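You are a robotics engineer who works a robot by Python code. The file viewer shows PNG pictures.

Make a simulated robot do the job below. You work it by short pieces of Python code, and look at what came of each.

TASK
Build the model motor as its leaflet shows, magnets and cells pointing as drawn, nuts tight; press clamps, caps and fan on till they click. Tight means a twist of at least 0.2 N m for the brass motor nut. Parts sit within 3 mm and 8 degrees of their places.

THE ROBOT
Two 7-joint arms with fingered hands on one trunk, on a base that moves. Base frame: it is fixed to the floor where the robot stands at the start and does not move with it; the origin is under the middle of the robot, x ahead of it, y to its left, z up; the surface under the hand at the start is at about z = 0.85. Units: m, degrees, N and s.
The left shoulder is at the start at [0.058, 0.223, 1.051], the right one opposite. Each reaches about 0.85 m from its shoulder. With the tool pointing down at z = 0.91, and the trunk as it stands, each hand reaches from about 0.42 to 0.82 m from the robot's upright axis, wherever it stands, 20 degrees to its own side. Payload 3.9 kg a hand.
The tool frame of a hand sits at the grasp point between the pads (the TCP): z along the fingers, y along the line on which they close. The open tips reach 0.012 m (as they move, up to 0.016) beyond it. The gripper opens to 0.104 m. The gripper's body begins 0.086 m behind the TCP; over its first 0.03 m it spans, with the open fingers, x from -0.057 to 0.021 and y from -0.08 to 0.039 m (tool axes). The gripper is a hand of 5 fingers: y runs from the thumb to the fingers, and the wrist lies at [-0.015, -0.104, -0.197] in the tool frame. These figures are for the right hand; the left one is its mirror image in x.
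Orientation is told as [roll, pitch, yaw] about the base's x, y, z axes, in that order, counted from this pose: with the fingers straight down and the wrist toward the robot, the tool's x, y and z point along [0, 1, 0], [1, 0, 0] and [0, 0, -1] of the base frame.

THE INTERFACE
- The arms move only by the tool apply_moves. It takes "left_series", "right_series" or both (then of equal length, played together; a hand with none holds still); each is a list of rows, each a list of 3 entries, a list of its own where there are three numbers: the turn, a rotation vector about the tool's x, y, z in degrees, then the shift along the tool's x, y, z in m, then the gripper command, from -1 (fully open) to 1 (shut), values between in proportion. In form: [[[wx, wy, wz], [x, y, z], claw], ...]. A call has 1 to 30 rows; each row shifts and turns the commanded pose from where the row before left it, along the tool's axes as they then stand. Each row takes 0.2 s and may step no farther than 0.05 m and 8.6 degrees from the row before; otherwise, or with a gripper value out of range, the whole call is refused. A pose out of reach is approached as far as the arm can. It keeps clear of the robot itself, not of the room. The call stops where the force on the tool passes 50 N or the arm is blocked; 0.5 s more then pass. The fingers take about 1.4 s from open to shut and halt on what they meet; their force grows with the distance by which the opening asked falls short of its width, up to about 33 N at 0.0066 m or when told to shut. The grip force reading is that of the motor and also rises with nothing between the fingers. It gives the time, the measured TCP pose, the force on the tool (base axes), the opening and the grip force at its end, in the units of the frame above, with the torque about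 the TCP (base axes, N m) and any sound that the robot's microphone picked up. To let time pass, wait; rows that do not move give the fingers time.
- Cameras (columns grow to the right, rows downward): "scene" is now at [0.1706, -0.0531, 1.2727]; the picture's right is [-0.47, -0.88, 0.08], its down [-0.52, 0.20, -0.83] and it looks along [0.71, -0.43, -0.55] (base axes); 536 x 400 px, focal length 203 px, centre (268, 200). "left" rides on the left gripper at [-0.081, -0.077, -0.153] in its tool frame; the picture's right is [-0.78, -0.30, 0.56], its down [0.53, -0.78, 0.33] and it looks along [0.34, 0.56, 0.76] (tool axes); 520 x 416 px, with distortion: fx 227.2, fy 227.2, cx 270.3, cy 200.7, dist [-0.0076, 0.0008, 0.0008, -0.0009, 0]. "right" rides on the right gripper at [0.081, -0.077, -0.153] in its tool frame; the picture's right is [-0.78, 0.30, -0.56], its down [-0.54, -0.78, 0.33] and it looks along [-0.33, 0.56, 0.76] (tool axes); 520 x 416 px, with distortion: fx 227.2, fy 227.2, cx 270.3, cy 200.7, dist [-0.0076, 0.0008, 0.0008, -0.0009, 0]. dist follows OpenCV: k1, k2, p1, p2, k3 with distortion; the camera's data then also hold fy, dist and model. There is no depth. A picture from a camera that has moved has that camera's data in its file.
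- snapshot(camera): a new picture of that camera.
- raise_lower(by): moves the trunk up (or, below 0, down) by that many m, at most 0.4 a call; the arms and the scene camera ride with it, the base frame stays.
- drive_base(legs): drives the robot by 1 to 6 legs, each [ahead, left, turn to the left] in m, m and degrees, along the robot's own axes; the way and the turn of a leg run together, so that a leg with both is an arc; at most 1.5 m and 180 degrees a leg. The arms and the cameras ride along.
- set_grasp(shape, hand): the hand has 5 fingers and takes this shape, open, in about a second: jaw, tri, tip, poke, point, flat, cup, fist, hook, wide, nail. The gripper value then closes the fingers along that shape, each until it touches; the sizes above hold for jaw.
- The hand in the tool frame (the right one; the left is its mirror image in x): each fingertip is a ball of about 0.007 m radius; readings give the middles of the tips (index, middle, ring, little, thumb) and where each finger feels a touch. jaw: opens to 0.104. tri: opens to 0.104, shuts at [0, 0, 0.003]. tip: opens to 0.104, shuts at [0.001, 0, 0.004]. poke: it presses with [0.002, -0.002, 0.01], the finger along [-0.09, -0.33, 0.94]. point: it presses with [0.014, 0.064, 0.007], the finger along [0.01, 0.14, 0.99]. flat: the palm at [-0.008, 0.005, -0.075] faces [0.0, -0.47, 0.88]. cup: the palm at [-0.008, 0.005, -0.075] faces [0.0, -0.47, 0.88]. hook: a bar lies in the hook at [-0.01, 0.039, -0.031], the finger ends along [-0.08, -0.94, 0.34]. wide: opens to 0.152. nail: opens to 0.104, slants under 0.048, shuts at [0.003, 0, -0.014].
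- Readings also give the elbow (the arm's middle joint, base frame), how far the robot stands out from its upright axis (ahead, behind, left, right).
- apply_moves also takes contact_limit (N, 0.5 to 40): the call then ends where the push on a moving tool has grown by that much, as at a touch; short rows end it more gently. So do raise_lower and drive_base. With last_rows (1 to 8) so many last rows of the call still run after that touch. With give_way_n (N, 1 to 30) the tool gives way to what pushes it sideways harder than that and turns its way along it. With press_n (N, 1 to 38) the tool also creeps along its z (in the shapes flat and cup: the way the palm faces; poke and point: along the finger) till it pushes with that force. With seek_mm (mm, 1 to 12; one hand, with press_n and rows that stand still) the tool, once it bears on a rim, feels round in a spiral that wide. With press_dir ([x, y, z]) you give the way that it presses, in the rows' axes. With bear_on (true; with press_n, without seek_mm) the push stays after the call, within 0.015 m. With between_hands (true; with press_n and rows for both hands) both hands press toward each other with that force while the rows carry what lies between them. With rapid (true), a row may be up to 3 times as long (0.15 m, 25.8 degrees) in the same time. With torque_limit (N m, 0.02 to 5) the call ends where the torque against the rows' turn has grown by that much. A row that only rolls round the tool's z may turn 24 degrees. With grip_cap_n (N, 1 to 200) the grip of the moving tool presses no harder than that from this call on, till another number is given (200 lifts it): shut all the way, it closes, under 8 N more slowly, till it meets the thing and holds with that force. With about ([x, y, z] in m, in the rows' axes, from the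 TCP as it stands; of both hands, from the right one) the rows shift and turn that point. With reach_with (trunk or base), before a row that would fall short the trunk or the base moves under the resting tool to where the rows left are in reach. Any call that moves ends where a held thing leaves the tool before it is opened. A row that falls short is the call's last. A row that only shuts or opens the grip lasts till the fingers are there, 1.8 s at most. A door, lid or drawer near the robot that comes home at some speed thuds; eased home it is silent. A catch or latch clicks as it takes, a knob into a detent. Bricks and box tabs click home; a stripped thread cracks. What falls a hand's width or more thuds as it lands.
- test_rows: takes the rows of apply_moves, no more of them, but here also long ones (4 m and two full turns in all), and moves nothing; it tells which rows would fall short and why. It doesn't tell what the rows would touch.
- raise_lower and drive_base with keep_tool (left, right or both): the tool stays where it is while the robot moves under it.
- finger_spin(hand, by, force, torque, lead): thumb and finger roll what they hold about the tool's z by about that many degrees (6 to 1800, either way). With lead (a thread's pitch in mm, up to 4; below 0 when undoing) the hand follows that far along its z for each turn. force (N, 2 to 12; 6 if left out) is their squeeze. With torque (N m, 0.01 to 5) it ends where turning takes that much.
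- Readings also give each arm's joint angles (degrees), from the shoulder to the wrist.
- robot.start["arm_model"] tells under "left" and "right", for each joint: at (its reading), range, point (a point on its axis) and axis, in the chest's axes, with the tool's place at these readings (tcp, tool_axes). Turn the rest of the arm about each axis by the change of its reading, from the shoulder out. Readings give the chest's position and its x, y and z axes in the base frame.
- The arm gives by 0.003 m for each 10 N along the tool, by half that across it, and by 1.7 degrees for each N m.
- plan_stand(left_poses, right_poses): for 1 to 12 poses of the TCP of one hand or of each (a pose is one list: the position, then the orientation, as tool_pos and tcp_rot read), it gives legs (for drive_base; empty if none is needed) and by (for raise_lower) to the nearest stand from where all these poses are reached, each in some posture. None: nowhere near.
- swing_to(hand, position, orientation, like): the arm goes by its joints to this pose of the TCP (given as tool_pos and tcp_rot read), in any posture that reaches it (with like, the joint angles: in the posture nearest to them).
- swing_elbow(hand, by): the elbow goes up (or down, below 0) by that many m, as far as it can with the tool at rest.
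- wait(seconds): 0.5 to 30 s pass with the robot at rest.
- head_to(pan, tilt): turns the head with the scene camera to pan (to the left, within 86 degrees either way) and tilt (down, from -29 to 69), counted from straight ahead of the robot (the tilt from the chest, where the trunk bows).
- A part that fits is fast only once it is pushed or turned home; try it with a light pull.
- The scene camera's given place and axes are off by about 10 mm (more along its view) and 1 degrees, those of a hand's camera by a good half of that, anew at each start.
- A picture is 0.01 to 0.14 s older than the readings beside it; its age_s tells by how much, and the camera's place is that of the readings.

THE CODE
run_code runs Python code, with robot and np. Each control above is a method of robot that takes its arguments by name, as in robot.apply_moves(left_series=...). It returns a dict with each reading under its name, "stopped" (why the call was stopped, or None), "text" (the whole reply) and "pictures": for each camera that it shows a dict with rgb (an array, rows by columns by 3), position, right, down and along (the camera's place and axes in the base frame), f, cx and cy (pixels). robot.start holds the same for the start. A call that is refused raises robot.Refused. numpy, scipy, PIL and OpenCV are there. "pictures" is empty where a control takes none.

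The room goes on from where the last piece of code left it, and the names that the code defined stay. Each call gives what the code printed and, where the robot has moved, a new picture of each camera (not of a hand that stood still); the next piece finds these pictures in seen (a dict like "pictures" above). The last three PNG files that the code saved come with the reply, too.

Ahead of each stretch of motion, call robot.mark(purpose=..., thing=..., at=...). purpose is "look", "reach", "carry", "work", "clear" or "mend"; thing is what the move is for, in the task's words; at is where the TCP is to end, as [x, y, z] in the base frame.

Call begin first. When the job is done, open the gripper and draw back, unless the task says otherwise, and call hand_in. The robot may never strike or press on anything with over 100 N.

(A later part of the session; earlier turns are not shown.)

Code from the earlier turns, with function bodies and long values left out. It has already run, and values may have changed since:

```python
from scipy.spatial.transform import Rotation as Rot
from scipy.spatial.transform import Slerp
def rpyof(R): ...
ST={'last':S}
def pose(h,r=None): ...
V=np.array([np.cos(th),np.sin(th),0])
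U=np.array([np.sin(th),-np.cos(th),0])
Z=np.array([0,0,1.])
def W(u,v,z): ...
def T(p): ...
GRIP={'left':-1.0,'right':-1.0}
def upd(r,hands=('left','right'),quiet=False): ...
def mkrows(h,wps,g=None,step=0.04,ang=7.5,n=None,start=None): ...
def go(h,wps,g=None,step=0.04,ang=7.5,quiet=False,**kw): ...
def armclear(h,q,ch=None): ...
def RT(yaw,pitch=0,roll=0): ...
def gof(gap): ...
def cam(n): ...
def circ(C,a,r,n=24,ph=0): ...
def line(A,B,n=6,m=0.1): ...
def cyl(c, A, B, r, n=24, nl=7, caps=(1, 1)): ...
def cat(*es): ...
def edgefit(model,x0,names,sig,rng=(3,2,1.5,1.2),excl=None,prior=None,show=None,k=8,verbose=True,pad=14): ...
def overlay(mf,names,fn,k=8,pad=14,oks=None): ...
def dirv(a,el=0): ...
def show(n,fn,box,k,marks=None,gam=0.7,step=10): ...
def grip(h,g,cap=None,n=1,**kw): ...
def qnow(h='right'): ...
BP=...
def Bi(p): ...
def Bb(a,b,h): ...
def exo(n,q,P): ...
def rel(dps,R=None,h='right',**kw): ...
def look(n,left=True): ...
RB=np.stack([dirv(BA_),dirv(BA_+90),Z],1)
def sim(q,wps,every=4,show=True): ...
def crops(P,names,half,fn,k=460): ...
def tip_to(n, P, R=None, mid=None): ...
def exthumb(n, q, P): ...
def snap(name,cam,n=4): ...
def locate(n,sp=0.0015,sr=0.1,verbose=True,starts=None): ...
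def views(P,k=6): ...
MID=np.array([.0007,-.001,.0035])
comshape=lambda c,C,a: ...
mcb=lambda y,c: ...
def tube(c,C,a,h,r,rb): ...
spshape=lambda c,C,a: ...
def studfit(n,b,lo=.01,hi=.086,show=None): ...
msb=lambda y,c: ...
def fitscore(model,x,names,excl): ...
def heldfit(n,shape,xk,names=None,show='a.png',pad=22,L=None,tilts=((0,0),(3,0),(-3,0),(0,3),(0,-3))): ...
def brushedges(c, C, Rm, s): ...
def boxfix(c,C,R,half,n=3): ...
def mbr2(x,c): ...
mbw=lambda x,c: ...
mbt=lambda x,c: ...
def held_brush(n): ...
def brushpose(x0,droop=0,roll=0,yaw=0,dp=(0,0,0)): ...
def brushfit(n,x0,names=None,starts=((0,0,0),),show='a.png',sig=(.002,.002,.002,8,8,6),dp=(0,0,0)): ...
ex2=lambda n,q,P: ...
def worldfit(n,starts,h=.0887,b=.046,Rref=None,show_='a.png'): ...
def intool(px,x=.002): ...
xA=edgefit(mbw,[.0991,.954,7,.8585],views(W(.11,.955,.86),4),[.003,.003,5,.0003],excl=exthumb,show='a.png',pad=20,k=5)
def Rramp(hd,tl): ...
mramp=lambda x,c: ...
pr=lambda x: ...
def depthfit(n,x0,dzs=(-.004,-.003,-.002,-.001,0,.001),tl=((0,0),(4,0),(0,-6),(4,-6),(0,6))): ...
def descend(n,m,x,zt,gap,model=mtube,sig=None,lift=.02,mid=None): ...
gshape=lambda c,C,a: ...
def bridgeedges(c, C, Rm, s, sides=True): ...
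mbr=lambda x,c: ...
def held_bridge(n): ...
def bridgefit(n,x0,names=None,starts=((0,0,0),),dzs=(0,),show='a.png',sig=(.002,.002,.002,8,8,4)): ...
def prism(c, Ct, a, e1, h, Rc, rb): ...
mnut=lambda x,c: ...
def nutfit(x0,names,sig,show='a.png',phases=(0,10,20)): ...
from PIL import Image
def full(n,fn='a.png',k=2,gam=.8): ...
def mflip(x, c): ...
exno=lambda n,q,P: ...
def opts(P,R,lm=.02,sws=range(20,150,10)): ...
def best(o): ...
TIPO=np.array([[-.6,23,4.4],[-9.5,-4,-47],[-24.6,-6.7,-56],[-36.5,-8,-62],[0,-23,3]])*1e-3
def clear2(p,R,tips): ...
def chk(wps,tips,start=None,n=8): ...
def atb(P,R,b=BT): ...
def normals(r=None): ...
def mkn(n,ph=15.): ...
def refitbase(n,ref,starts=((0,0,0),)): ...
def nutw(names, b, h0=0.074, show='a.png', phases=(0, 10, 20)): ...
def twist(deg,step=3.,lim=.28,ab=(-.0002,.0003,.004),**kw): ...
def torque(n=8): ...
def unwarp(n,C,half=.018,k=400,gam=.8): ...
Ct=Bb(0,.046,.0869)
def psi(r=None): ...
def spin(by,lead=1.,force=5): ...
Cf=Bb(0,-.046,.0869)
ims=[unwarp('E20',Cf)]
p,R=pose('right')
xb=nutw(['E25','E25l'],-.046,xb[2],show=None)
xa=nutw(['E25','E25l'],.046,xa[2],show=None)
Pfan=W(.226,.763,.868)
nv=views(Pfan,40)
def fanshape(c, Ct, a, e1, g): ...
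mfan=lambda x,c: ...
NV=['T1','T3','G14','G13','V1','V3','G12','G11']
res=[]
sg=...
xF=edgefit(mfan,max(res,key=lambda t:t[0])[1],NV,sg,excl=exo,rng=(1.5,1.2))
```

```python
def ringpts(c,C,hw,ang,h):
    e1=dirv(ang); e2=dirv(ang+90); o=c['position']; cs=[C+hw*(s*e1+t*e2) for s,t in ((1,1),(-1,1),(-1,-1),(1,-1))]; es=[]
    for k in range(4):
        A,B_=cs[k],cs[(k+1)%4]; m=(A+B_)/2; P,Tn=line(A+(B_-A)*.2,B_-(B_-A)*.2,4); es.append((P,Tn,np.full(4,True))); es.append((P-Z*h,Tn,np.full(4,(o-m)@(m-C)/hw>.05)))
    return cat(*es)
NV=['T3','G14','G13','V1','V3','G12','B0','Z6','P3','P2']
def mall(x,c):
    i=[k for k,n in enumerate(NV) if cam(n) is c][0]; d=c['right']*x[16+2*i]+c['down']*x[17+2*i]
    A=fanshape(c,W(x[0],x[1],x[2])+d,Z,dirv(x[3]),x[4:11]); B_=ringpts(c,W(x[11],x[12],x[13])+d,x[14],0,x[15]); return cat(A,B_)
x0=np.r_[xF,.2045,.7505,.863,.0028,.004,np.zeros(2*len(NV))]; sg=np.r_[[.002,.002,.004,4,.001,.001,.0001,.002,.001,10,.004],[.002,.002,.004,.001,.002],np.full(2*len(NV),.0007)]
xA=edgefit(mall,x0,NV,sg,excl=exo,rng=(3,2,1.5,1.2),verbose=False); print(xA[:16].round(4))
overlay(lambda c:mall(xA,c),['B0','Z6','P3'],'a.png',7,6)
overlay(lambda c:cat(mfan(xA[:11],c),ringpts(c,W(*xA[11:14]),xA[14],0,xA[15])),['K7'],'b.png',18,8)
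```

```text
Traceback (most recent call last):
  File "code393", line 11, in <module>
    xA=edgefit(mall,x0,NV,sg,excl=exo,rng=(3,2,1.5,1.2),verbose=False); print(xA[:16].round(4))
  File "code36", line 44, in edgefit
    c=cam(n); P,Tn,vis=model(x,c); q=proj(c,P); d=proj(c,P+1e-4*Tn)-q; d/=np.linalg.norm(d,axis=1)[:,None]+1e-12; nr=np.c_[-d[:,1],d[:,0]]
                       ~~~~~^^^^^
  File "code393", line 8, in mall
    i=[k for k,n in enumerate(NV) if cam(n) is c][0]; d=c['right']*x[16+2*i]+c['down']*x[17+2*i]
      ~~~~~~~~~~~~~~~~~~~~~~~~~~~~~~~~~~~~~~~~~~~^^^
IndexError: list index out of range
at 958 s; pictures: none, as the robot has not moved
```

```python
POS=np.array([cam(n)['position'] for n in NV])
def mall(x,c):
    i=int(np.argmin(np.linalg.norm(POS-c['position'],axis=1))); d=c['right']*x[16+2*i]+c['down']*x[17+2*i]
    A=fanshape(c,W(x[0],x[1],x[2])+d,Z,dirv(x[3]),x[4:11]); B_=ringpts(c,W(x[11],x[12],x[13])+d,x[14],0,x[15]); return cat(A,B_)
xA=edgefit(mall,x0,NV,sg,excl=exo,rng=(3,2,1.5,1.2),verbose=False); print(xA[:16].round(4))
overlay(lambda c:mall(xA,c),['B0','Z6','P3'],'a.png',7,6)
overlay(lambda c:cat(mfan(xA[:11],c),ringpts(c,W(*xA[11:14]),xA[14],0,xA[15])),['K7'],'b.png',18,8)
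```

```text
[ 0.2245  0.7642  0.8732 -4.758   0.0068  0.012   0.007   0.0265  0.0059 21.9487  0.0091  0.204   0.7503  0.8647  0.0037  0.0027]
at 958 s; pictures: a.png, b.png
```

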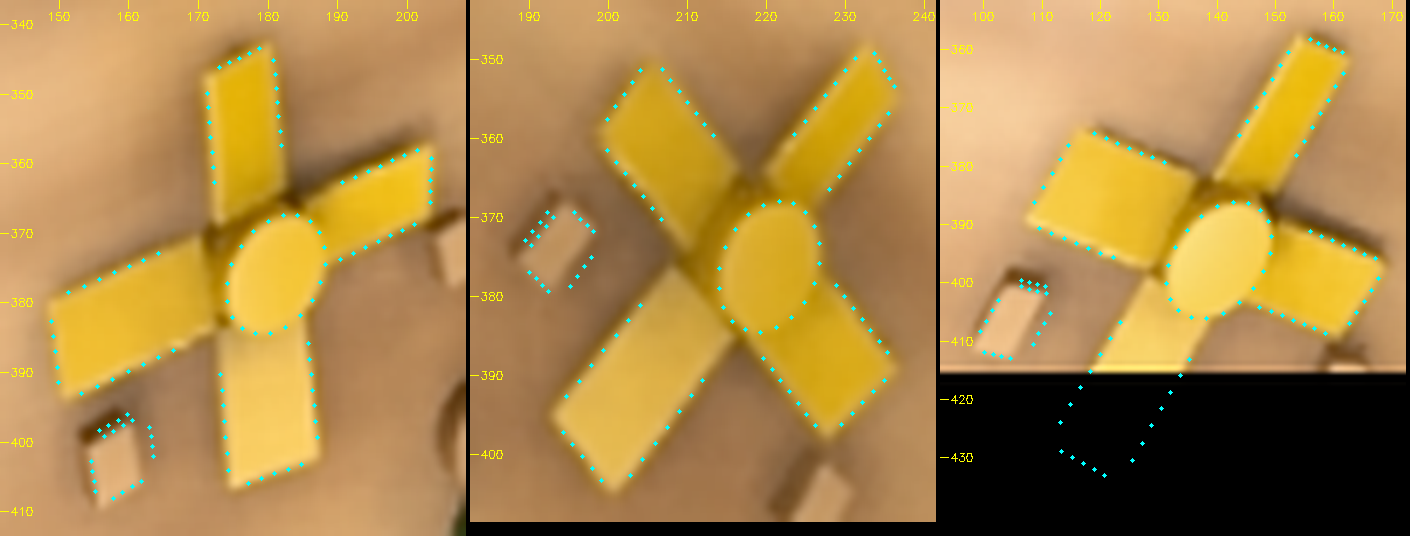

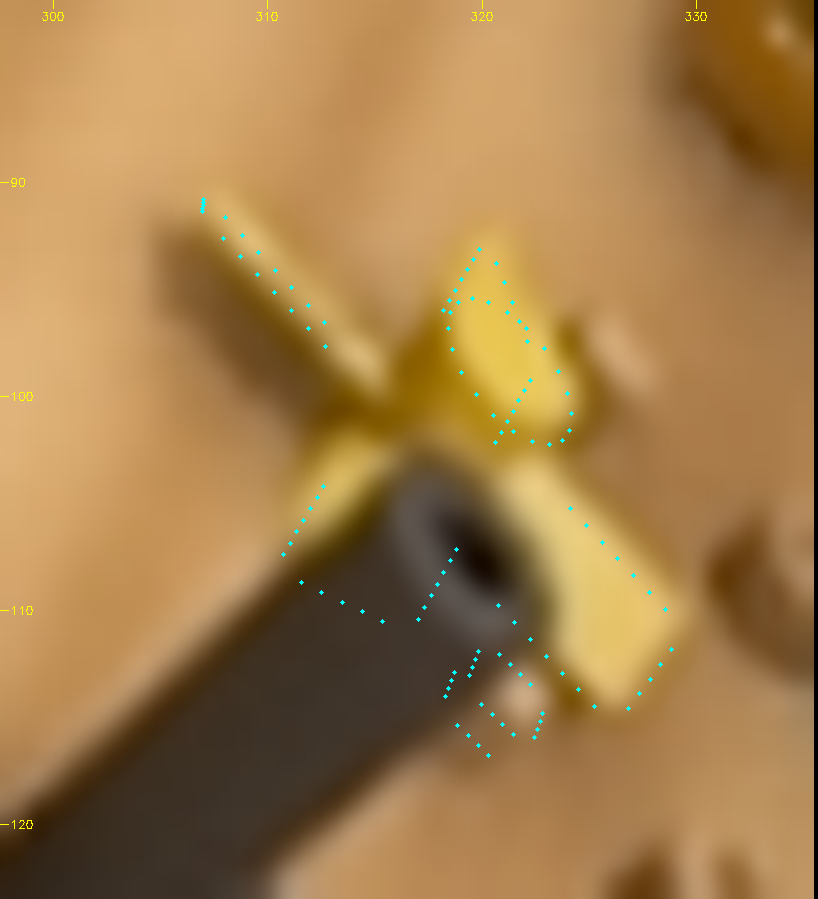

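```python
xF=xA[:11].copy(); Rf=RT(141,-3,0); hovF=atb(W(xF[0],xF[1],.902),Rf,MID)
wA=[(W(-.10,.745,1.012),RT(65,-2,0)),(W(0,.785,1.005),RT(98,-2,0)),(W(.13,.785,.96),RT(128,-3,0)),hovF]
q=sim(qnow(),wA,every=3); q=sim(q,[atb(W(xF[0],xF[1],.870),Rf,MID)],show=False)
assert armclear('right',q)>.03
robot.mark(purpose='reach',thing='fan',at=[float(v) for v in hovF[0]])
r=upd(robot.set_grasp(shape='tip',hand='right'),('right',),quiet=True); GRIP['right']=-1
rows=mkrows('right',wA,None,.035,7); print(len(rows))
for row in rows[-6:]: row[2]=gof(.04)
GRIP['right']=gof(.04); r=upd(robot.apply_moves(right_series=rows),('right',)); q=qnow(); print(q.round(),armclear('right',q))
snap('F1','right'); full('F1','b.png')
SGFAN=[.003,.003,.0008,4,.0001,.0001,.0001,.0001,.0001,2,.0004]
f1=edgefit(mfan,xF,['F1'],SGFAN,excl=exo,show='a.png',pad=8)
```

```text
[-0.146  0.728  1.003] yaw   54 [ 86  74 -97 106  55 -54  55] sw 84 leaf 72 wall 212
   [-0.085  0.751  1.011] yaw   70 [ 87  86 -97 106  75 -43  18] sw 84 leaf 84 wall 188
   [-0.034  0.771  1.007] yaw   87 [ 87  92 -98  98 105 -43 -26] sw 82 leaf 67 wall 167
   [0.025 0.785 0.996] yaw  104 [  87   95 -100   89  126  -54  -63] sw 80 leaf 82 wall 121
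   [0.098 0.785 0.971] yaw  121 [  86   98 -104   81  136  -67  -91] sw 75 leaf 86 wall 92
   [0.171 0.776 0.936] yaw  134 [  83   99 -111   75  140  -75 -113] sw 66 leaf 79 wall 83
   [0.223 0.764 0.906] yaw  141 [  81  100 -117   71  142  -77 -127] sw 58 leaf 71 wall 87
   err 0.0001 min leaf 67 wall 82 margin 22 end [  81  100 -117   71  142  -77 -127] sw 58
   err 0.0000 min leaf 66 wall 87 margin 15 end [  80   96 -124   68  149  -74 -133] sw 50
16
t 963.3 stopped: None
  right uvz [0.2237 0.7646 0.9069] xyz [ 0.6387 -0.4762  0.9069] rpy [0.0, -2.8, 120.7] F [-0.8, 0.0, -0.5] Tq [0.02, -0.01, 0.01] gap 0.0399 gf 0.1
   > right joints allow a turn about the tool's z of: [120.0, -70.0]
[  82.  101. -117.   73.  141.  -77. -126.] 0.07203412836253918
fit [ 0.2236  0.7649  0.8732 -4.5245  0.0069  0.012   0.007   0.0265  0.006  22.3054  0.0094] +- [0.0007 0.0001 0.0012 0.3512 0.0001 0.0002 0.0002 0.0002 0.0001 2.1436 0.0005] n [82]
at 963 s; pictures: scene, right, b.png, a.png
```

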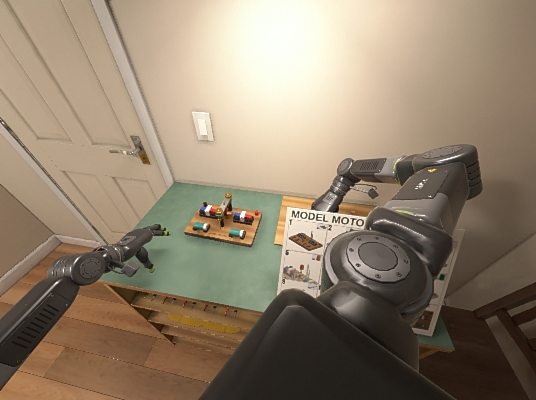

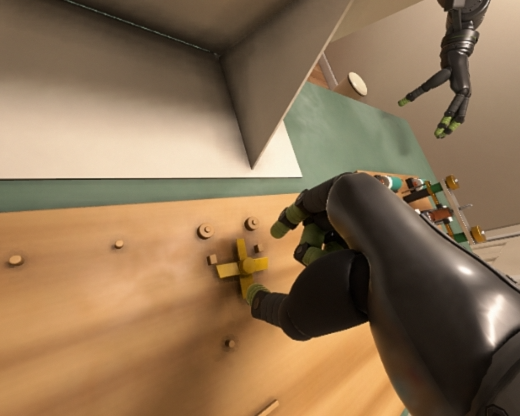

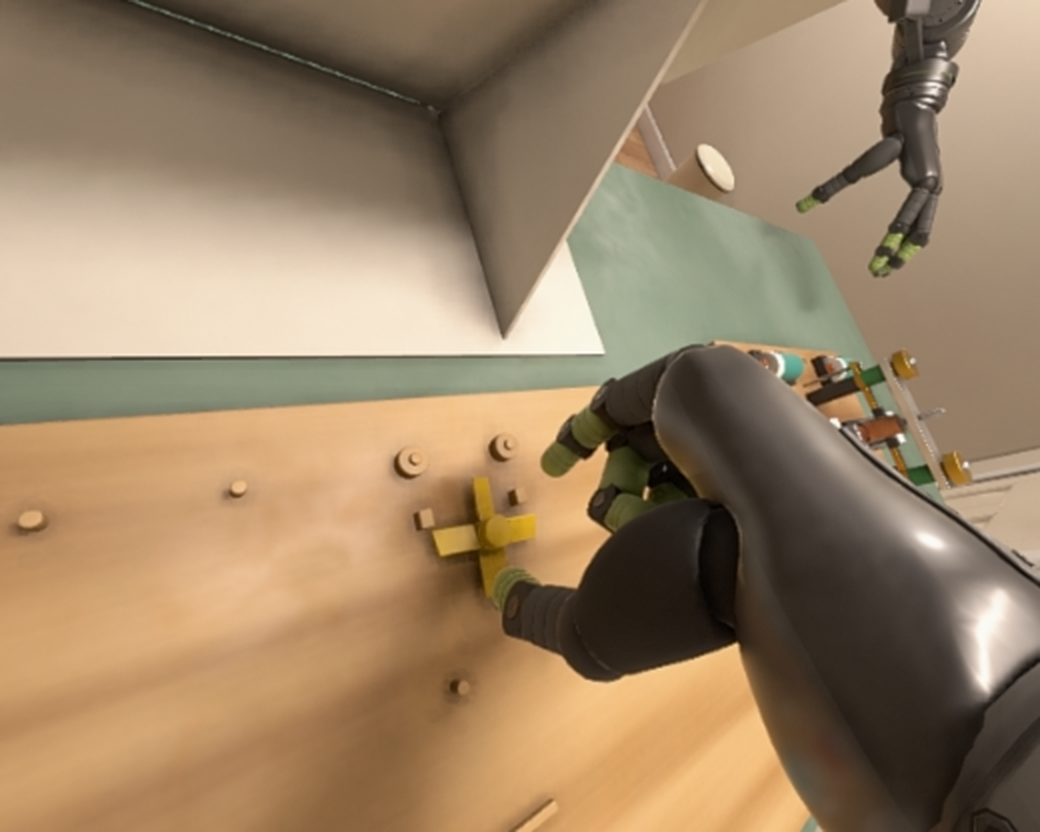

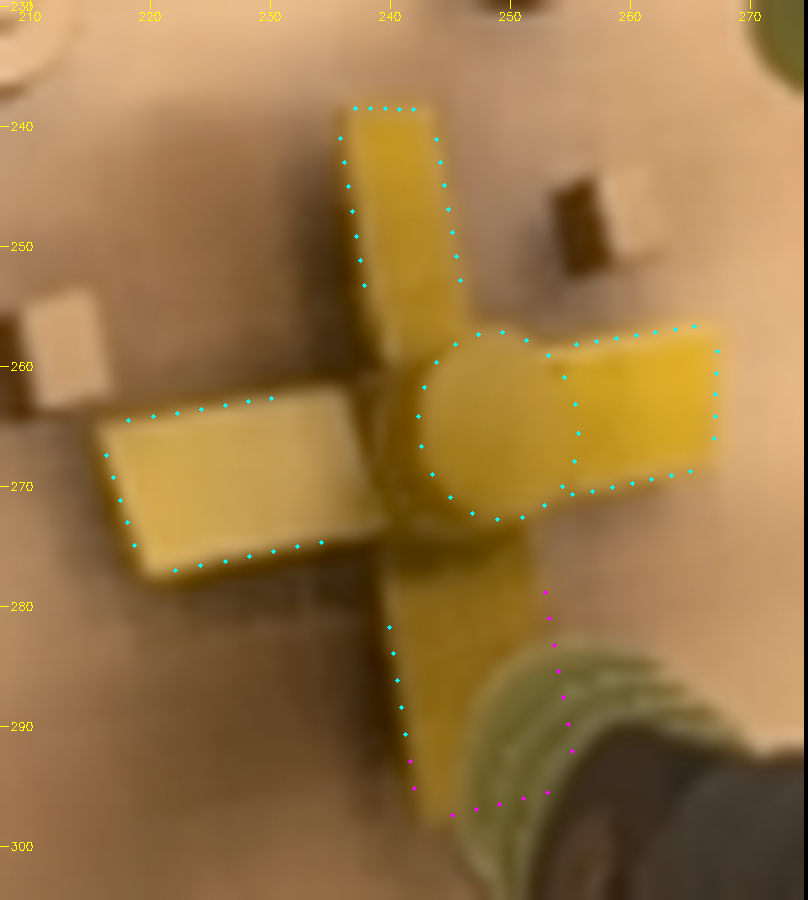

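```python
R=pose('right')[1]; MF=np.array([.0005,-.0007,.0035])
p1=tip_to('F1',W(f1[0],f1[1],f1[2]-.0033),mid=MF)
robot.mark(purpose='reach',thing='fan',at=[float(v) for v in p1])
go('right',[(p1+Z*.010,R)],g=gof(.0205),step=.006)
snap('F2','right'); f2=edgefit(mfan,f1,['F2'],SGFAN,excl=exo,show=None,pad=8); c=cam('F2'); print('hub top in tool',(1e3*c['R'].T@(W(*f2[:3])-c['p'])).round(1),ST['last']['right_fingertips'])
p2=tip_to('F2',W(f2[0],f2[1],f2[2]-.0033),mid=MF); print('correction',(1e3*T(p2-p1)).round(1)); assert np.linalg.norm(p2-p1)<.004
r=go('right',[(p2+Z*.007,R),(p2,R)],step=.002,contact_limit=1.6)
snap('F3','right'); f3=edgefit(mfan,f2,['F3'],SGFAN,excl=exo,show='a.png',pad=8); c=cam('F3'); print('hub top in tool',(1e3*c['R'].T@(W(*f3[:3])-c['p'])).round(1),r['right_fingertips'])
```

```text
t 965.0 stopped: None
  right uvz [0.2217 0.7658 0.8818] xyz [ 0.6405 -0.4747  0.8818] rpy [0.0, -2.8, 120.7] F [-0.2, 0.3, 0.2] Tq [-0.01, -0.02, 0.0] gap 0.0214 gf 0.0
   > right joints allow a turn about the tool's z of: [120.0, -70.0]
fit [ 0.2232  0.7657  0.8728 -5.2715  0.0069  0.012   0.007   0.0264  0.006  21.779   0.0098] +- [0.0008 0.0001 0.0011 0.3855 0.0002 0.0002 0.0002 0.0002 0.0001 2.3538 0.0005] n [68]
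hub top in tool [ 1.3 -1.3  8.9] [[0.0004, 0.0167, 0.0034], [-0.0093, -0.0037, -0.047], [-0.0254, -0.0069, -0.0552], [-0.0366, -0.0082, -0.0621], [0.0003, -0.0176, 0.0029]]
correction [-0.4  0.8 -0.4]
t 966.7 stopped: None
  right uvz [0.2228 0.7656 0.8739] xyz [ 0.6399 -0.4757  0.8739] rpy [0.0, -2.8, 120.7] F [-0.4, -0.3, 0.2] Tq [0.02, 0.0, 0.04] gap 0.0216 gf 0.1
   > right_touch: [[-0.0048, 0.0197, 0.0082], -, -, -, -]
   > right joints allow a turn about the tool's z of: [110.0, -70.0]
fit [ 0.2247  0.7658  0.8752 -6.0613  0.007   0.012   0.007   0.0266  0.0061 20.9448  0.0088] +- [0.0009 0.0001 0.0013 0.4258 0.0002 0.0002 0.0002 0.0002 0.0002 2.5162 0.0005] n [61]
hub top in tool [ 1.3 -1.3 -1.4] [[0.0004, 0.0167, 0.0034], [-0.0093, -0.0037, -0.047], [-0.0254, -0.0069, -0.0552], [-0.0366, -0.0082, -0.0621], [0.0003, -0.0176, 0.0029]]
at 967 s; pictures: scene, right, a.png
```

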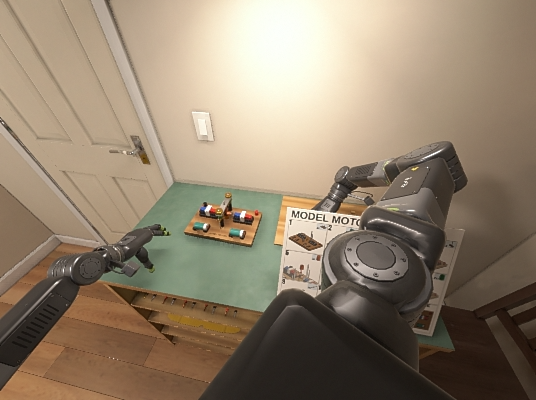

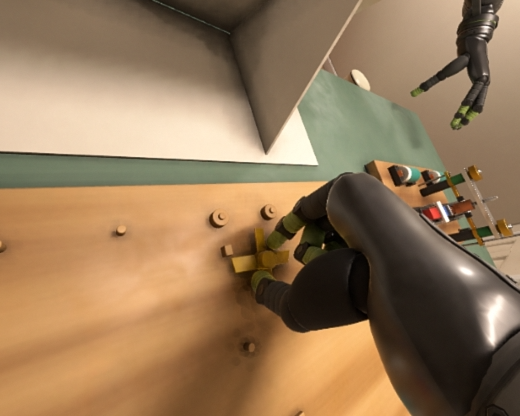

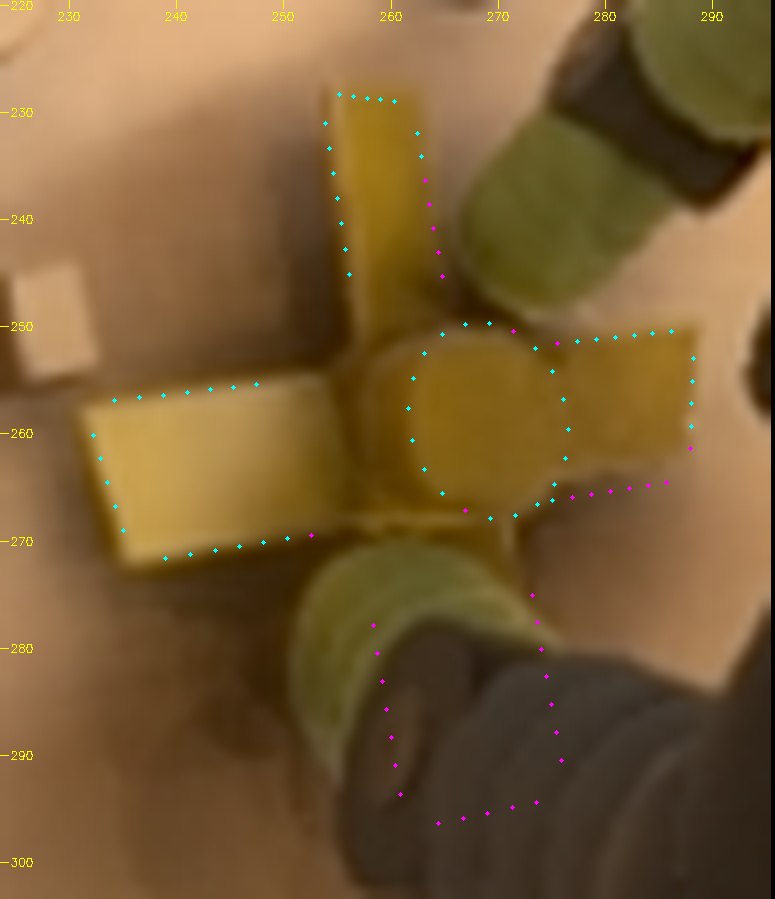

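```python
r=grip('right',1,cap=4,n=6); normals(); snap('F4','right')
if r['right_gripper_force']>2.5 and r['right_finger_gap']>.006:
    robot.mark(purpose='carry',thing='fan',at=[float(v) for v in Bb(0,0,.12)])
    r=rel([Z*.012],step=.003); normals(); print(r['right_fingertips']); snap('F5','right')
    show('F4','a.png',(225,220,305,300),10); show('F5','b.png',(225,220,305,300),10)
```

```text
t 968.4 stopped: None
  right uvz [0.2226 0.7658 0.8743] xyz [ 0.6402 -0.4756  0.8743] rpy [0.0, -2.8, 120.7] F [0.0, -0.7, 1.4] Tq [0.0, -0.02, -0.02] gap 0.0141 gf 4.0
   > left_mean force: [-0.11, 0.04, 0.07]
   > right_mean force: [-0.08, -0.56, 1.31]
   > right_touch: [[-0.0001, 0.0092, 0.0057], -, -, -, [-0.0022, -0.0105, 0.0061]]
   > right joints allow a turn about the tool's z of: [110.0, -70.0]
  tips [[0.0006, 0.0129, 0.0037], [-0.0092, -0.0029, -0.054], [-0.0252, -0.0072, -0.0607], [-0.0349, -0.008, -0.0675], [-0.0013, -0.0127, 0.0021]]
  finger 0 touch-tip tool [-0.7 -3.7  2. ] uvz [ 1.7  3.2 -2.2]
  finger 4 touch-tip tool [-0.9  2.2  4. ] uvz [-2.2 -1.3 -3.9]
t 969.8 stopped: None
  right uvz [0.2226 0.7655 0.8846] xyz [ 0.6399 -0.4755  0.8846] rpy [0.0, -2.8, 120.7] F [-0.1, -0.7, 0.8] Tq [-0.03, -0.02, 0.0] gap 0.0141 gf 3.8
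   > right_touch: [[-0.0016, 0.0087, 0.0046], -, -, -, [-0.0009, -0.0088, 0.0059]]
   > right joints allow a turn about the tool's z of: [120.0, -70.0]
  finger 0 touch-tip tool [-2.2 -4.2  0.9] uvz [ 0.9  4.6 -1.1]
  finger 4 touch-tip tool [0.4 3.9 3.8] uvz [-2.3 -3.4 -3.6]
[[0.0006, 0.0129, 0.0037], [-0.0097, -0.0034, -0.0549], [-0.0251, -0.007, -0.0622], [-0.0368, -0.0074, -0.0668], [-0.0013, -0.0127, 0.0021]]
at 970 s; pictures: scene, right, a.png, b.png
```

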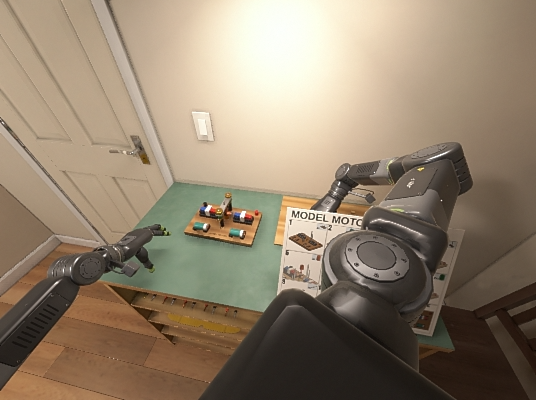

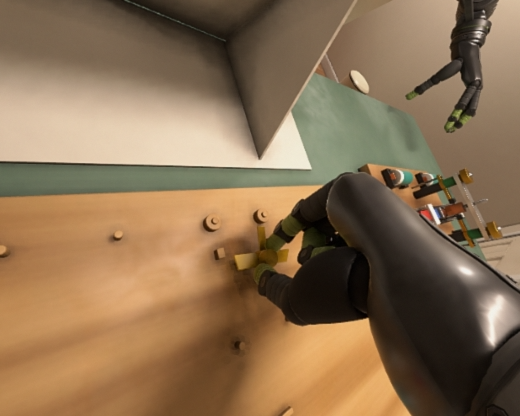

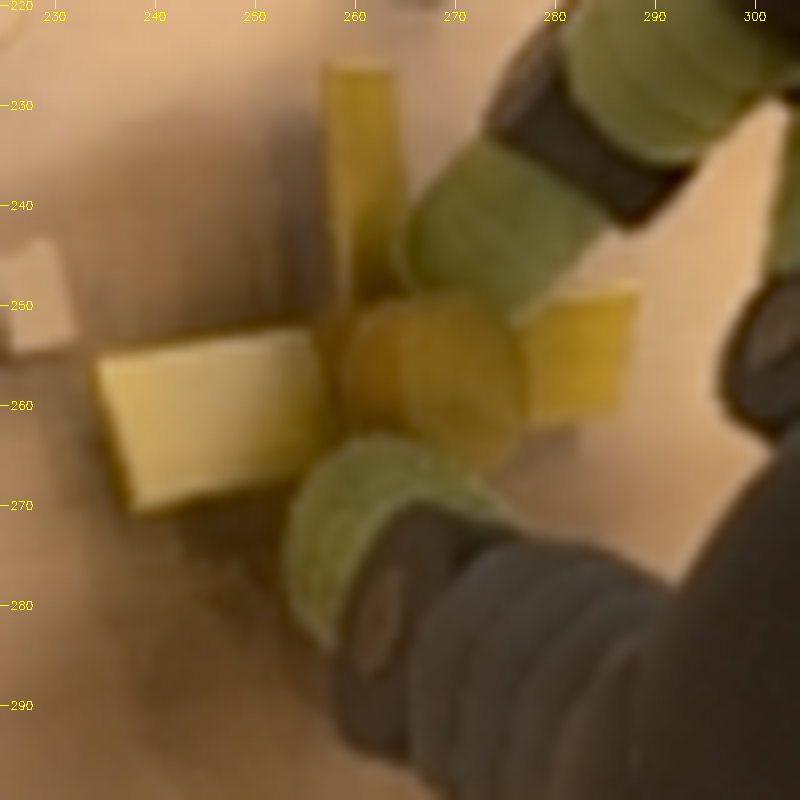

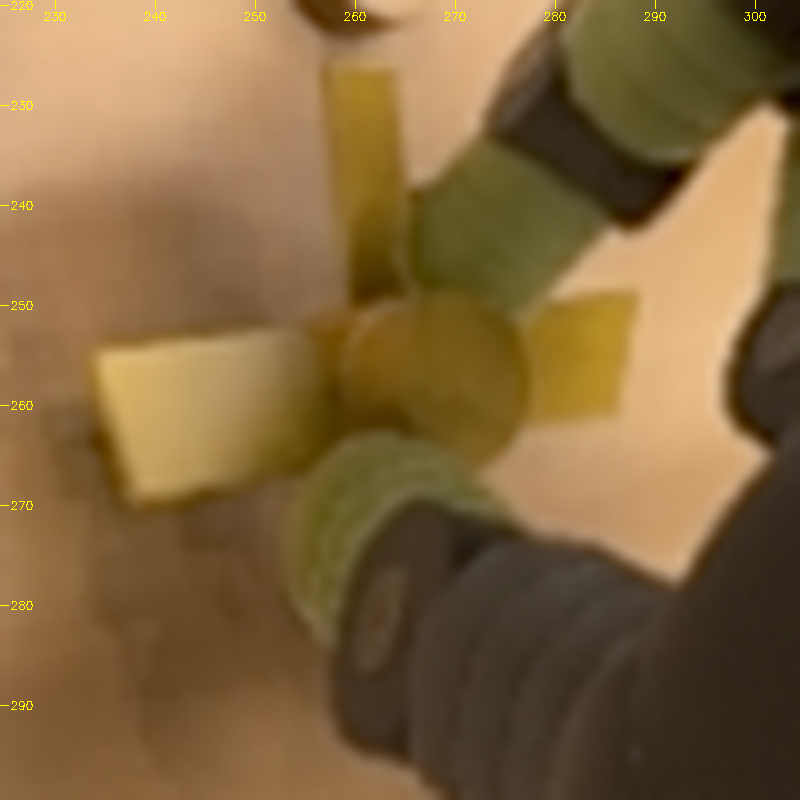

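```python
GF=np.array([.0069,.0155,.007,.0265,.006,22.,.0093]); HF=.0155
def fanfull(c,Ct,a,e1,side=True):
    A=fanshape(c,Ct,a,e1,GF); o=c['position']; el=(o-Ct)@a/np.linalg.norm(o-Ct)
    P,Tn=circ(Ct,a,GF[0],20); fr=((o-P)*(P-Ct)).sum(1)>0
    if el<.45:
        A[2][:20]=~fr|(el>.1)
    s=np.cross(a,o-Ct); s/=np.linalg.norm(s); es=[A]
    for sg in (1,-1):
        P,Tn=line(Ct+sg*s*GF[0]-a*.001,Ct+sg*s*GF[0]-a*.005,3); es.append((P,Tn,np.full(3,el<.85)))
    return cat(*es)
def fanR(x): return Rot.from_rotvec([x[3],x[4],0],degrees=True).as_matrix()@Rot.from_euler('z',x[5],degrees=True).as_matrix()
def heldfan(n):
    p,R=cam(n)['p'],cam(n)['R']
    def m(x,c):
        Rm=R@fanR(x); return fanfull(c,p+R@x[:3],-Rm[:,2],Rm[:,0])
    return m
def fanfit(n,x0,names=None,starts=((0,0),),show='a.png',sig=(.002,.002,.0012,8,8,6)):
    names=names or [n]; m=heldfan(n); res=[]
    for a,b in starts:
        x=np.array(x0,float); x[3]+=a; x[4]+=b; x=edgefit(m,x,names,sig,excl=exthumb,verbose=False); res.append((fitscore(m,x,names,exthumb),x))
    res.sort(key=lambda t:-t[0]); print([(round(s),x[3:].round(1).tolist()) for s,x in res[:4]])
    x=edgefit(m,res[0][1],names,sig,excl=exthumb,rng=(1.2,1),show=show,pad=10); c=cam(n); Rm=c['R']@fanR(x); C=c['p']+c['R']@x[:3]; a=-Rm[:,2]
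    ang=np.degrees(np.arctan2(Rm[:,0]@V,Rm[:,0]@U))-BP['ang']
    print('  hub underside at',(1e3*Bi(C-a*HF)).round(1),'leans (a,b)',np.degrees((RB.T@a)[:2]).round(1),'blades %.1f'%((ang+45)%90-45)); return x
c=cam('F5'); e=c['R'].T@dirv(-5); ph=np.degrees(np.arctan2(e[1],e[0])); print(ph)
xh=fanfit('F5',[0,0,0,0,0,ph],starts=[(a,b) for a in (-6,0,6) for b in (-10,0,10)])
```

```text
-33.86832194060518
[(46, [-1.3, 5.1, -33.4]), (46, [-1.4, 5.2, -33.4]), (46, [-1.4, 5.1, -33.4]), (46, [-1.3, 5.1, -33.4])]
fit [ -0.0006   0.001    0.0005  -1.5087   5.1256 -33.4302] +- [0.0006 0.0005 0.0013 1.0973 0.93   0.406 ] n [56]
  hub underside at [379.4   3.6  -4. ] leans (a,b) [-1.4  6.5] blades -3.9
at 970 s; pictures: a.png
```

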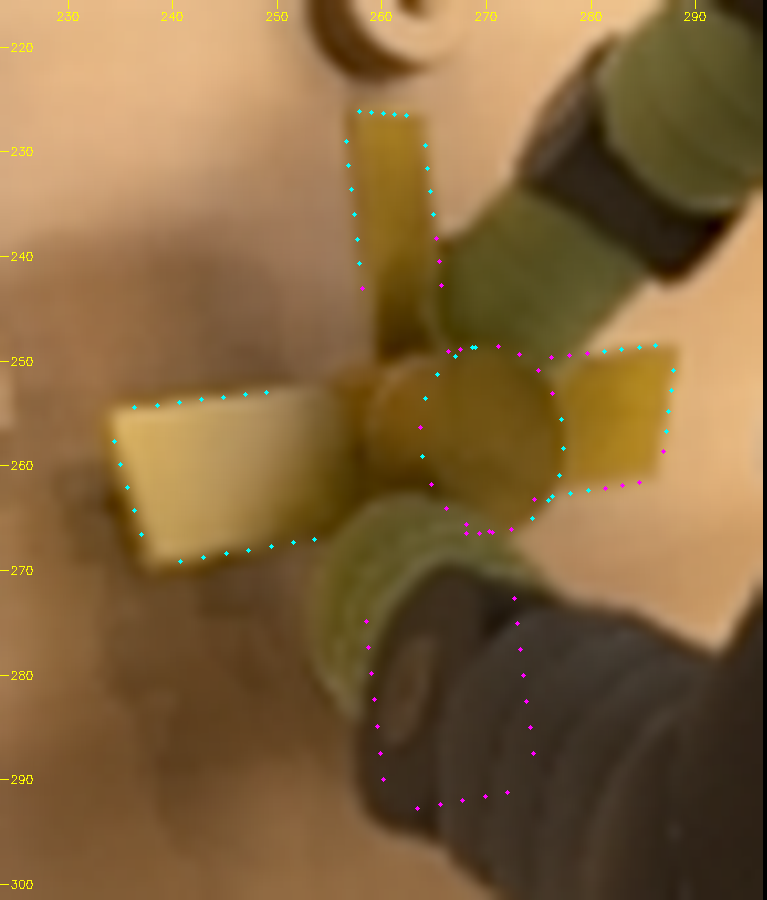

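```python
def fanpose(x,Rc,near):
    # tool orientation that makes the fan level and square to the base, nearest to `near`
    Fm=fanR(x); out=[]
    for k in range(4):
        e1=dirv(BP['ang']+90*k); Rw=np.stack([e1,np.cross(-Z,e1),-Z],1)@Fm.T; out.append((Rot.from_matrix(Rw@near.T).magnitude(),Rw))
    return min(out,key=lambda t:t[0])[1]
def fanbot(x): return x[:3]+fanR(x)[:,2]*HF
p,R=pose('right'); Rs=fanpose(xh,None,RT(55)); print(rpyof(Rs).round(1)); sl=Slerp([0,1],Rot.from_matrix([R,Rs]))
tgt=Bb(0,0,.105)-Rs@fanbot(xh)
wps=[(W(.21,.77,.91),sl(.02).as_matrix()),(W(.13,.79,.95),sl(.18).as_matrix()),(W(.0,.79,.988),sl(.55).as_matrix()),(tgt+U*.04+V*.004+Z*.004,sl(.95).as_matrix()),(tgt,Rs)]
q=sim(qnow(),wps,every=4); chk(wps,TIPO*[1,.55,1],None,6); print(T(tgt)); assert armclear('right',q)>.03
robot.mark(purpose='carry',thing='fan',at=[float(v) for v in tgt])
rows=mkrows('right',wps,None,.022,5); print(len(rows)); assert len(rows)<=30
r=upd(robot.apply_moves(right_series=rows),('right',)); print(r['right_joint angles']); normals()
look('F6'); full('F6','b.png')
xh=fanfit('F6',xh,['F6','F6l'],starts=[(0,0),(3,0),(-3,0),(0,3),(0,-3)])
```

```text
[-5.1  1.5 34.8]
   [0.195 0.774 0.918] yaw  137 [  82  100 -114   73  141  -75 -120] sw 62 leaf 76 wall 83
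   [0.095 0.79  0.96 ] yaw  117 [  85   98 -105   82  134  -62  -88] sw 74 leaf 87 wall 98
   [-0.001  0.79   0.988] yaw   94 [ 85  93 -98  93 112 -46 -43] sw 80 leaf 64 wall 143
   [-0.081  0.777  0.995] yaw   70 [ 85  83 -97 100  75 -45  15] sw 83 leaf 83 wall 164
   [-0.157  0.767  0.994] yaw   55 [ 86  69 -97  96  59 -55  45] sw 84 leaf 79 wall 174
   err 0.0002 min leaf 64 wall 83 margin 21 end [ 86  69 -97  96  59 -55  45] sw 84
     [0.182 0.777 0.924] {}
     [0.099 0.79  0.959] {}
     [0.015 0.79  0.984] {}
     [-0.058  0.781  0.993] {}
     [-0.115  0.772  0.998] {}
     [-0.157  0.767  0.994] {'frame': (14, 0)}
[-0.1571  0.7674  0.9937]
23
t 974.9 stopped: None
  right uvz [-0.1561  0.7671  0.9962] xyz [ 0.7734 -0.1211  0.9962] rpy [-5.0, 1.4, 34.9] F [0.1, -0.5, 1.1] Tq [0.02, 0.01, -0.02] gap 0.0148 gf 3.4
   > right_touch: [[-0.0009, 0.0083, 0.0051], -, -, -, [-0.0012, -0.0084, 0.0048]]
   > right joints allow a turn about the tool's z of: [150.0, -110.0]
[86.7, 69.1, -97.1, 96.2, 59.2, -55.0, 44.4]
  finger 0 touch-tip tool [-1.5 -4.6  1.4] uvz [ 4.7 -1.3 -1.2]
  finger 4 touch-tip tool [0.1 4.3 2.7] uvz [-3.4  2.5 -2.8]
  locate F6 rot [-0.01  0.01  0.12] shift mm [-1.28  0.31 -1.19] n 239 score 154 med|r| 0.26
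  locate F6l rot [-0.04  0.06  0.04] shift mm [ 0.79  1.01 -0.72] n 226 score 153 med|r| 0.23
[(82, [-2.1, 7.0, -33.0]), (82, [-2.0, 7.0, -33.0]), (82, [-2.0, 7.1, -32.9]), (81, [-2.1, 7.0, -33.0])]
fit [  0.      -0.      -0.0005  -2.0762   7.0434 -32.9929] +- [0.0002 0.0002 0.0002 0.5162 0.568  0.4731] n [54, 71]
  hub underside at [ -0.2  -1.5 107.3] leans (a,b) [1.7 1.3] blades -0.2
at 975 s; pictures: scene, right, b.png, a.png
```

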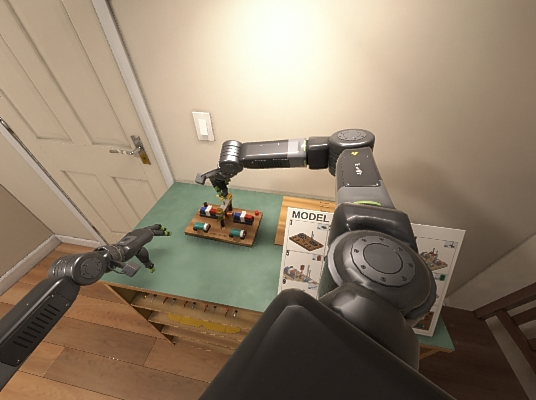

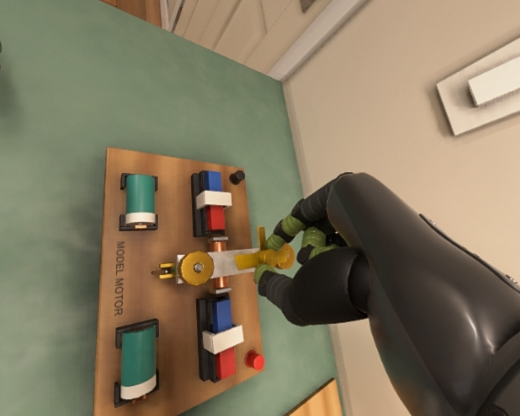

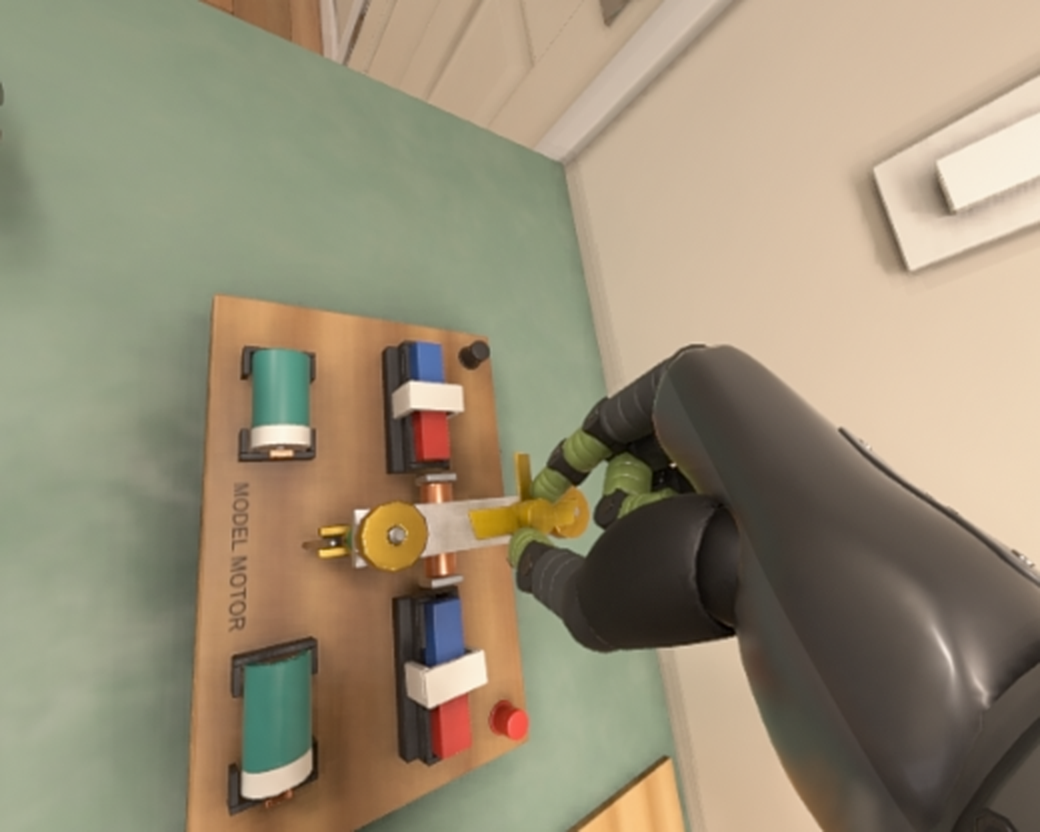

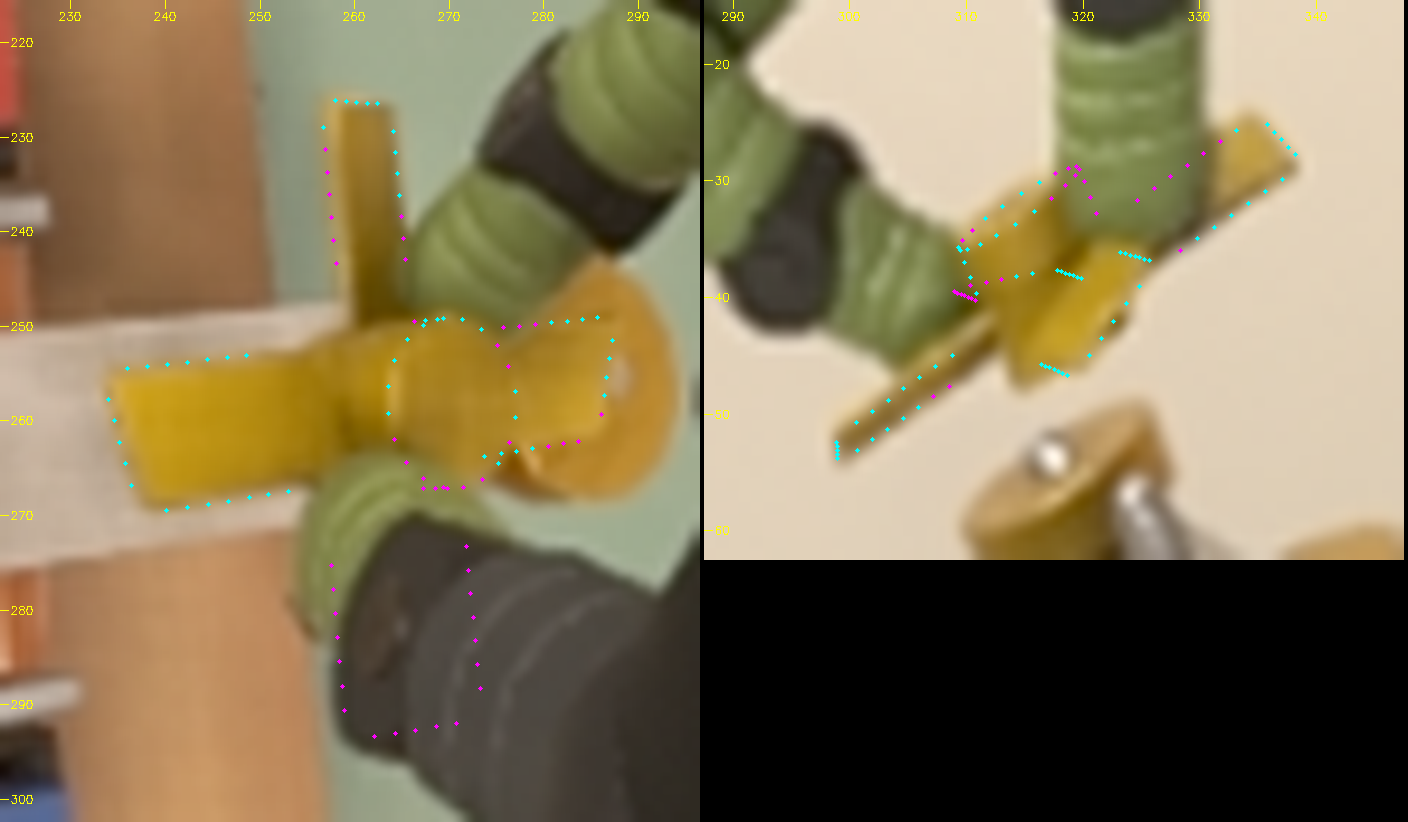

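```python
def fanservo(n,x,targets,gain=0.,**kw):
    p,R=pose('right'); c=cam(n); Ru=fanpose(x,None,c['R']); Rd=Rot.from_rotvec(Rot.from_matrix(Ru@c['R'].T).as_rotvec()*gain).as_matrix()
    return go('right',[(p+P-Rd@c['R']@fanbot(x)-c['p'],Rd@R) for P in targets],**kw)
ss=edgefit(lambda x,c: cyl(c,Bb(x[0],x[1],.078),Bb(x[0],x[1],.089),x[2],n=8,nl=14,caps=(0,0)),[0,0,.0029],['E25','D40','F6l'],[.001,.001,.0002],verbose=False,rng=(1.5,1.2,1)); print('shaft',(1e3*ss).round(2))
r=fanservo('F6',xh,[Bb(0,0,.0965)],gain=.8,step=.004,contact_limit=2.)
look('F7'); xh=fanfit('F7',xh,['F7','F7l'])
```

```text
shaft [ 0.17 -0.31  2.96]
t 976.8 stopped: None
  right uvz [-0.1575  0.7671  0.9848] xyz [ 0.7739 -0.1198  0.9848] rpy [-6.5, 1.9, 34.9] F [0.1, -0.2, -0.1] Tq [0.03, 0.0, -0.01] gap 0.0148 gf 3.6
   > right_touch: [[-0.0011, 0.0077, 0.0047], -, -, -, [-0.001, -0.0075, 0.0039]]
   > right joints allow a turn about the tool's z of: [150.0, -110.0]
  locate F7 rot [-0.06 -0.    0.13] shift mm [ 0.35  1.11 -0.2 ] n 236 score 154 med|r| 0.24
  locate F7l rot [-0.05  0.06  0.04] shift mm [ 0.92  1.13 -0.76] n 224 score 151 med|r| 0.22
[(82, [-3.0, 6.5, -33.0])]
fit [ -0.0003   0.0001  -0.0004  -2.8453   6.4177 -32.9879] +- [0.0002 0.0002 0.0002 0.6036 0.6316 0.4381] n [58, 68]
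  hub underside at [ 0.3  0.2 96.8] leans (a,b) [ 0.7 -0.6] blades -0.1
at 977 s; pictures: scene, right, a.png
```

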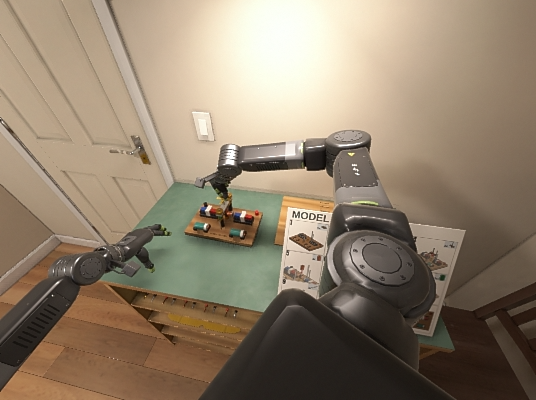

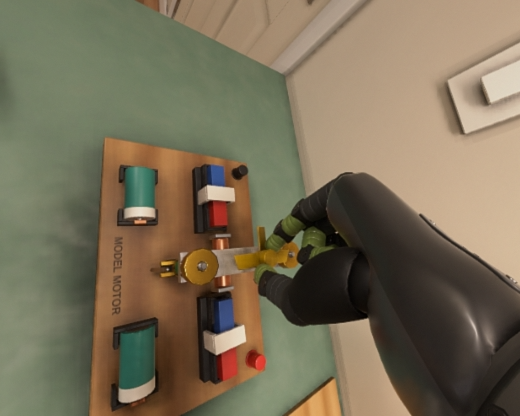

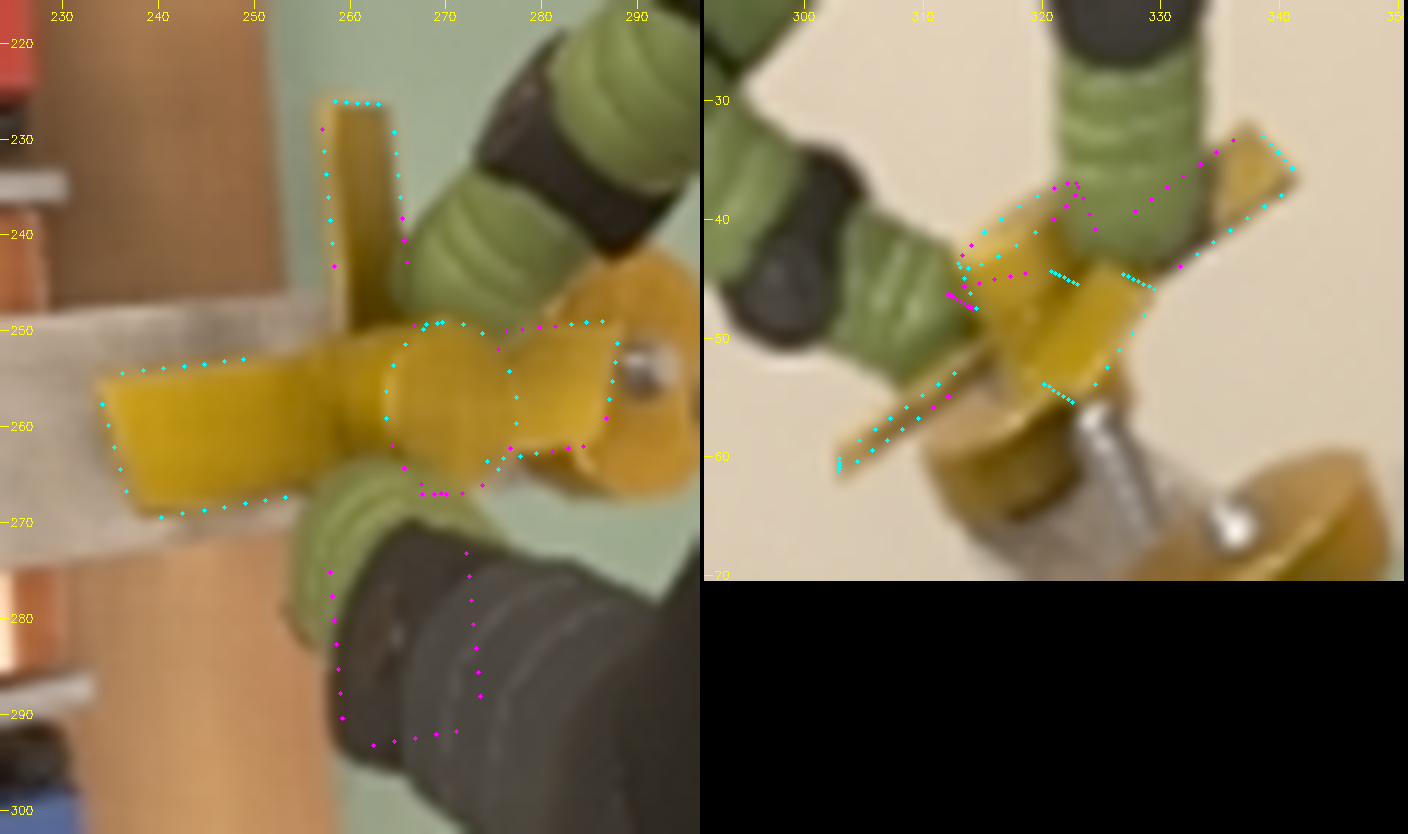

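```python
r=fanservo('F7',xh,[Bb(.0001,-.0002,.095),Bb(.0001,-.0002,.077)],gain=0,step=.002,contact_limit=2.4); normals(); print([l for l in r['text'].split('\n') if 'heard' in l])
look('F8'); xh=fanfit('F8',xh,['F8','F8l'])
```

```text
t 979.4 stopped: stopped in row 10 (right hand): the force on the tool changed by as much as was asked; the commanded pose now lies on the row's line, as far along as the tool got
  right uvz [-0.1568  0.7676  0.9703] xyz [ 0.7741 -0.1206  0.9703] rpy [-6.5, 1.9, 34.9] F [0.6, 0.0, -0.7] Tq [-0.02, -0.01, 0.01] gap 0.0153 gf 3.0
   > right_touch: [[0.0001, 0.0086, 0.0055], -, -, -, [-0.0007, -0.0087, 0.0047]]
   > right joints allow a turn about the tool's z of: [150.0, -110.0]
   > heard: snap
   > stopped in row 10 (right hand): the force on the tool changed by as much as was asked; the commanded pose now lies on the row's line, as far along as the tool got
  finger 0 touch-tip tool [-0.5 -4.3  1.8] uvz [ 4.  -1.9 -1.6]
  finger 4 touch-tip tool [0.6 4.  2.6] uvz [-3.4  2.  -2.8]
['heard: snap']
  locate F8 rot [-0.06  0.02  0.13] shift mm [-0.78  0.64  0.68] n 230 score 145 med|r| 0.28
  locate F8l rot [-0.06  0.06  0.04] shift mm [ 0.71  1.17 -0.86] n 226 score 152 med|r| 0.23
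[(91, [-2.1, 6.2, -33.2])]
fit [ -0.0001   0.0001  -0.0007  -2.2852   5.7943 -33.1623] +- [0.0002 0.0002 0.0002 0.6191 0.664  0.3685] n [59, 65]
  hub underside at [-0.1  0.  83.5] leans (a,b) [-0.1 -0.8] blades 0.1
at 979 s; pictures: scene, right, a.png
```

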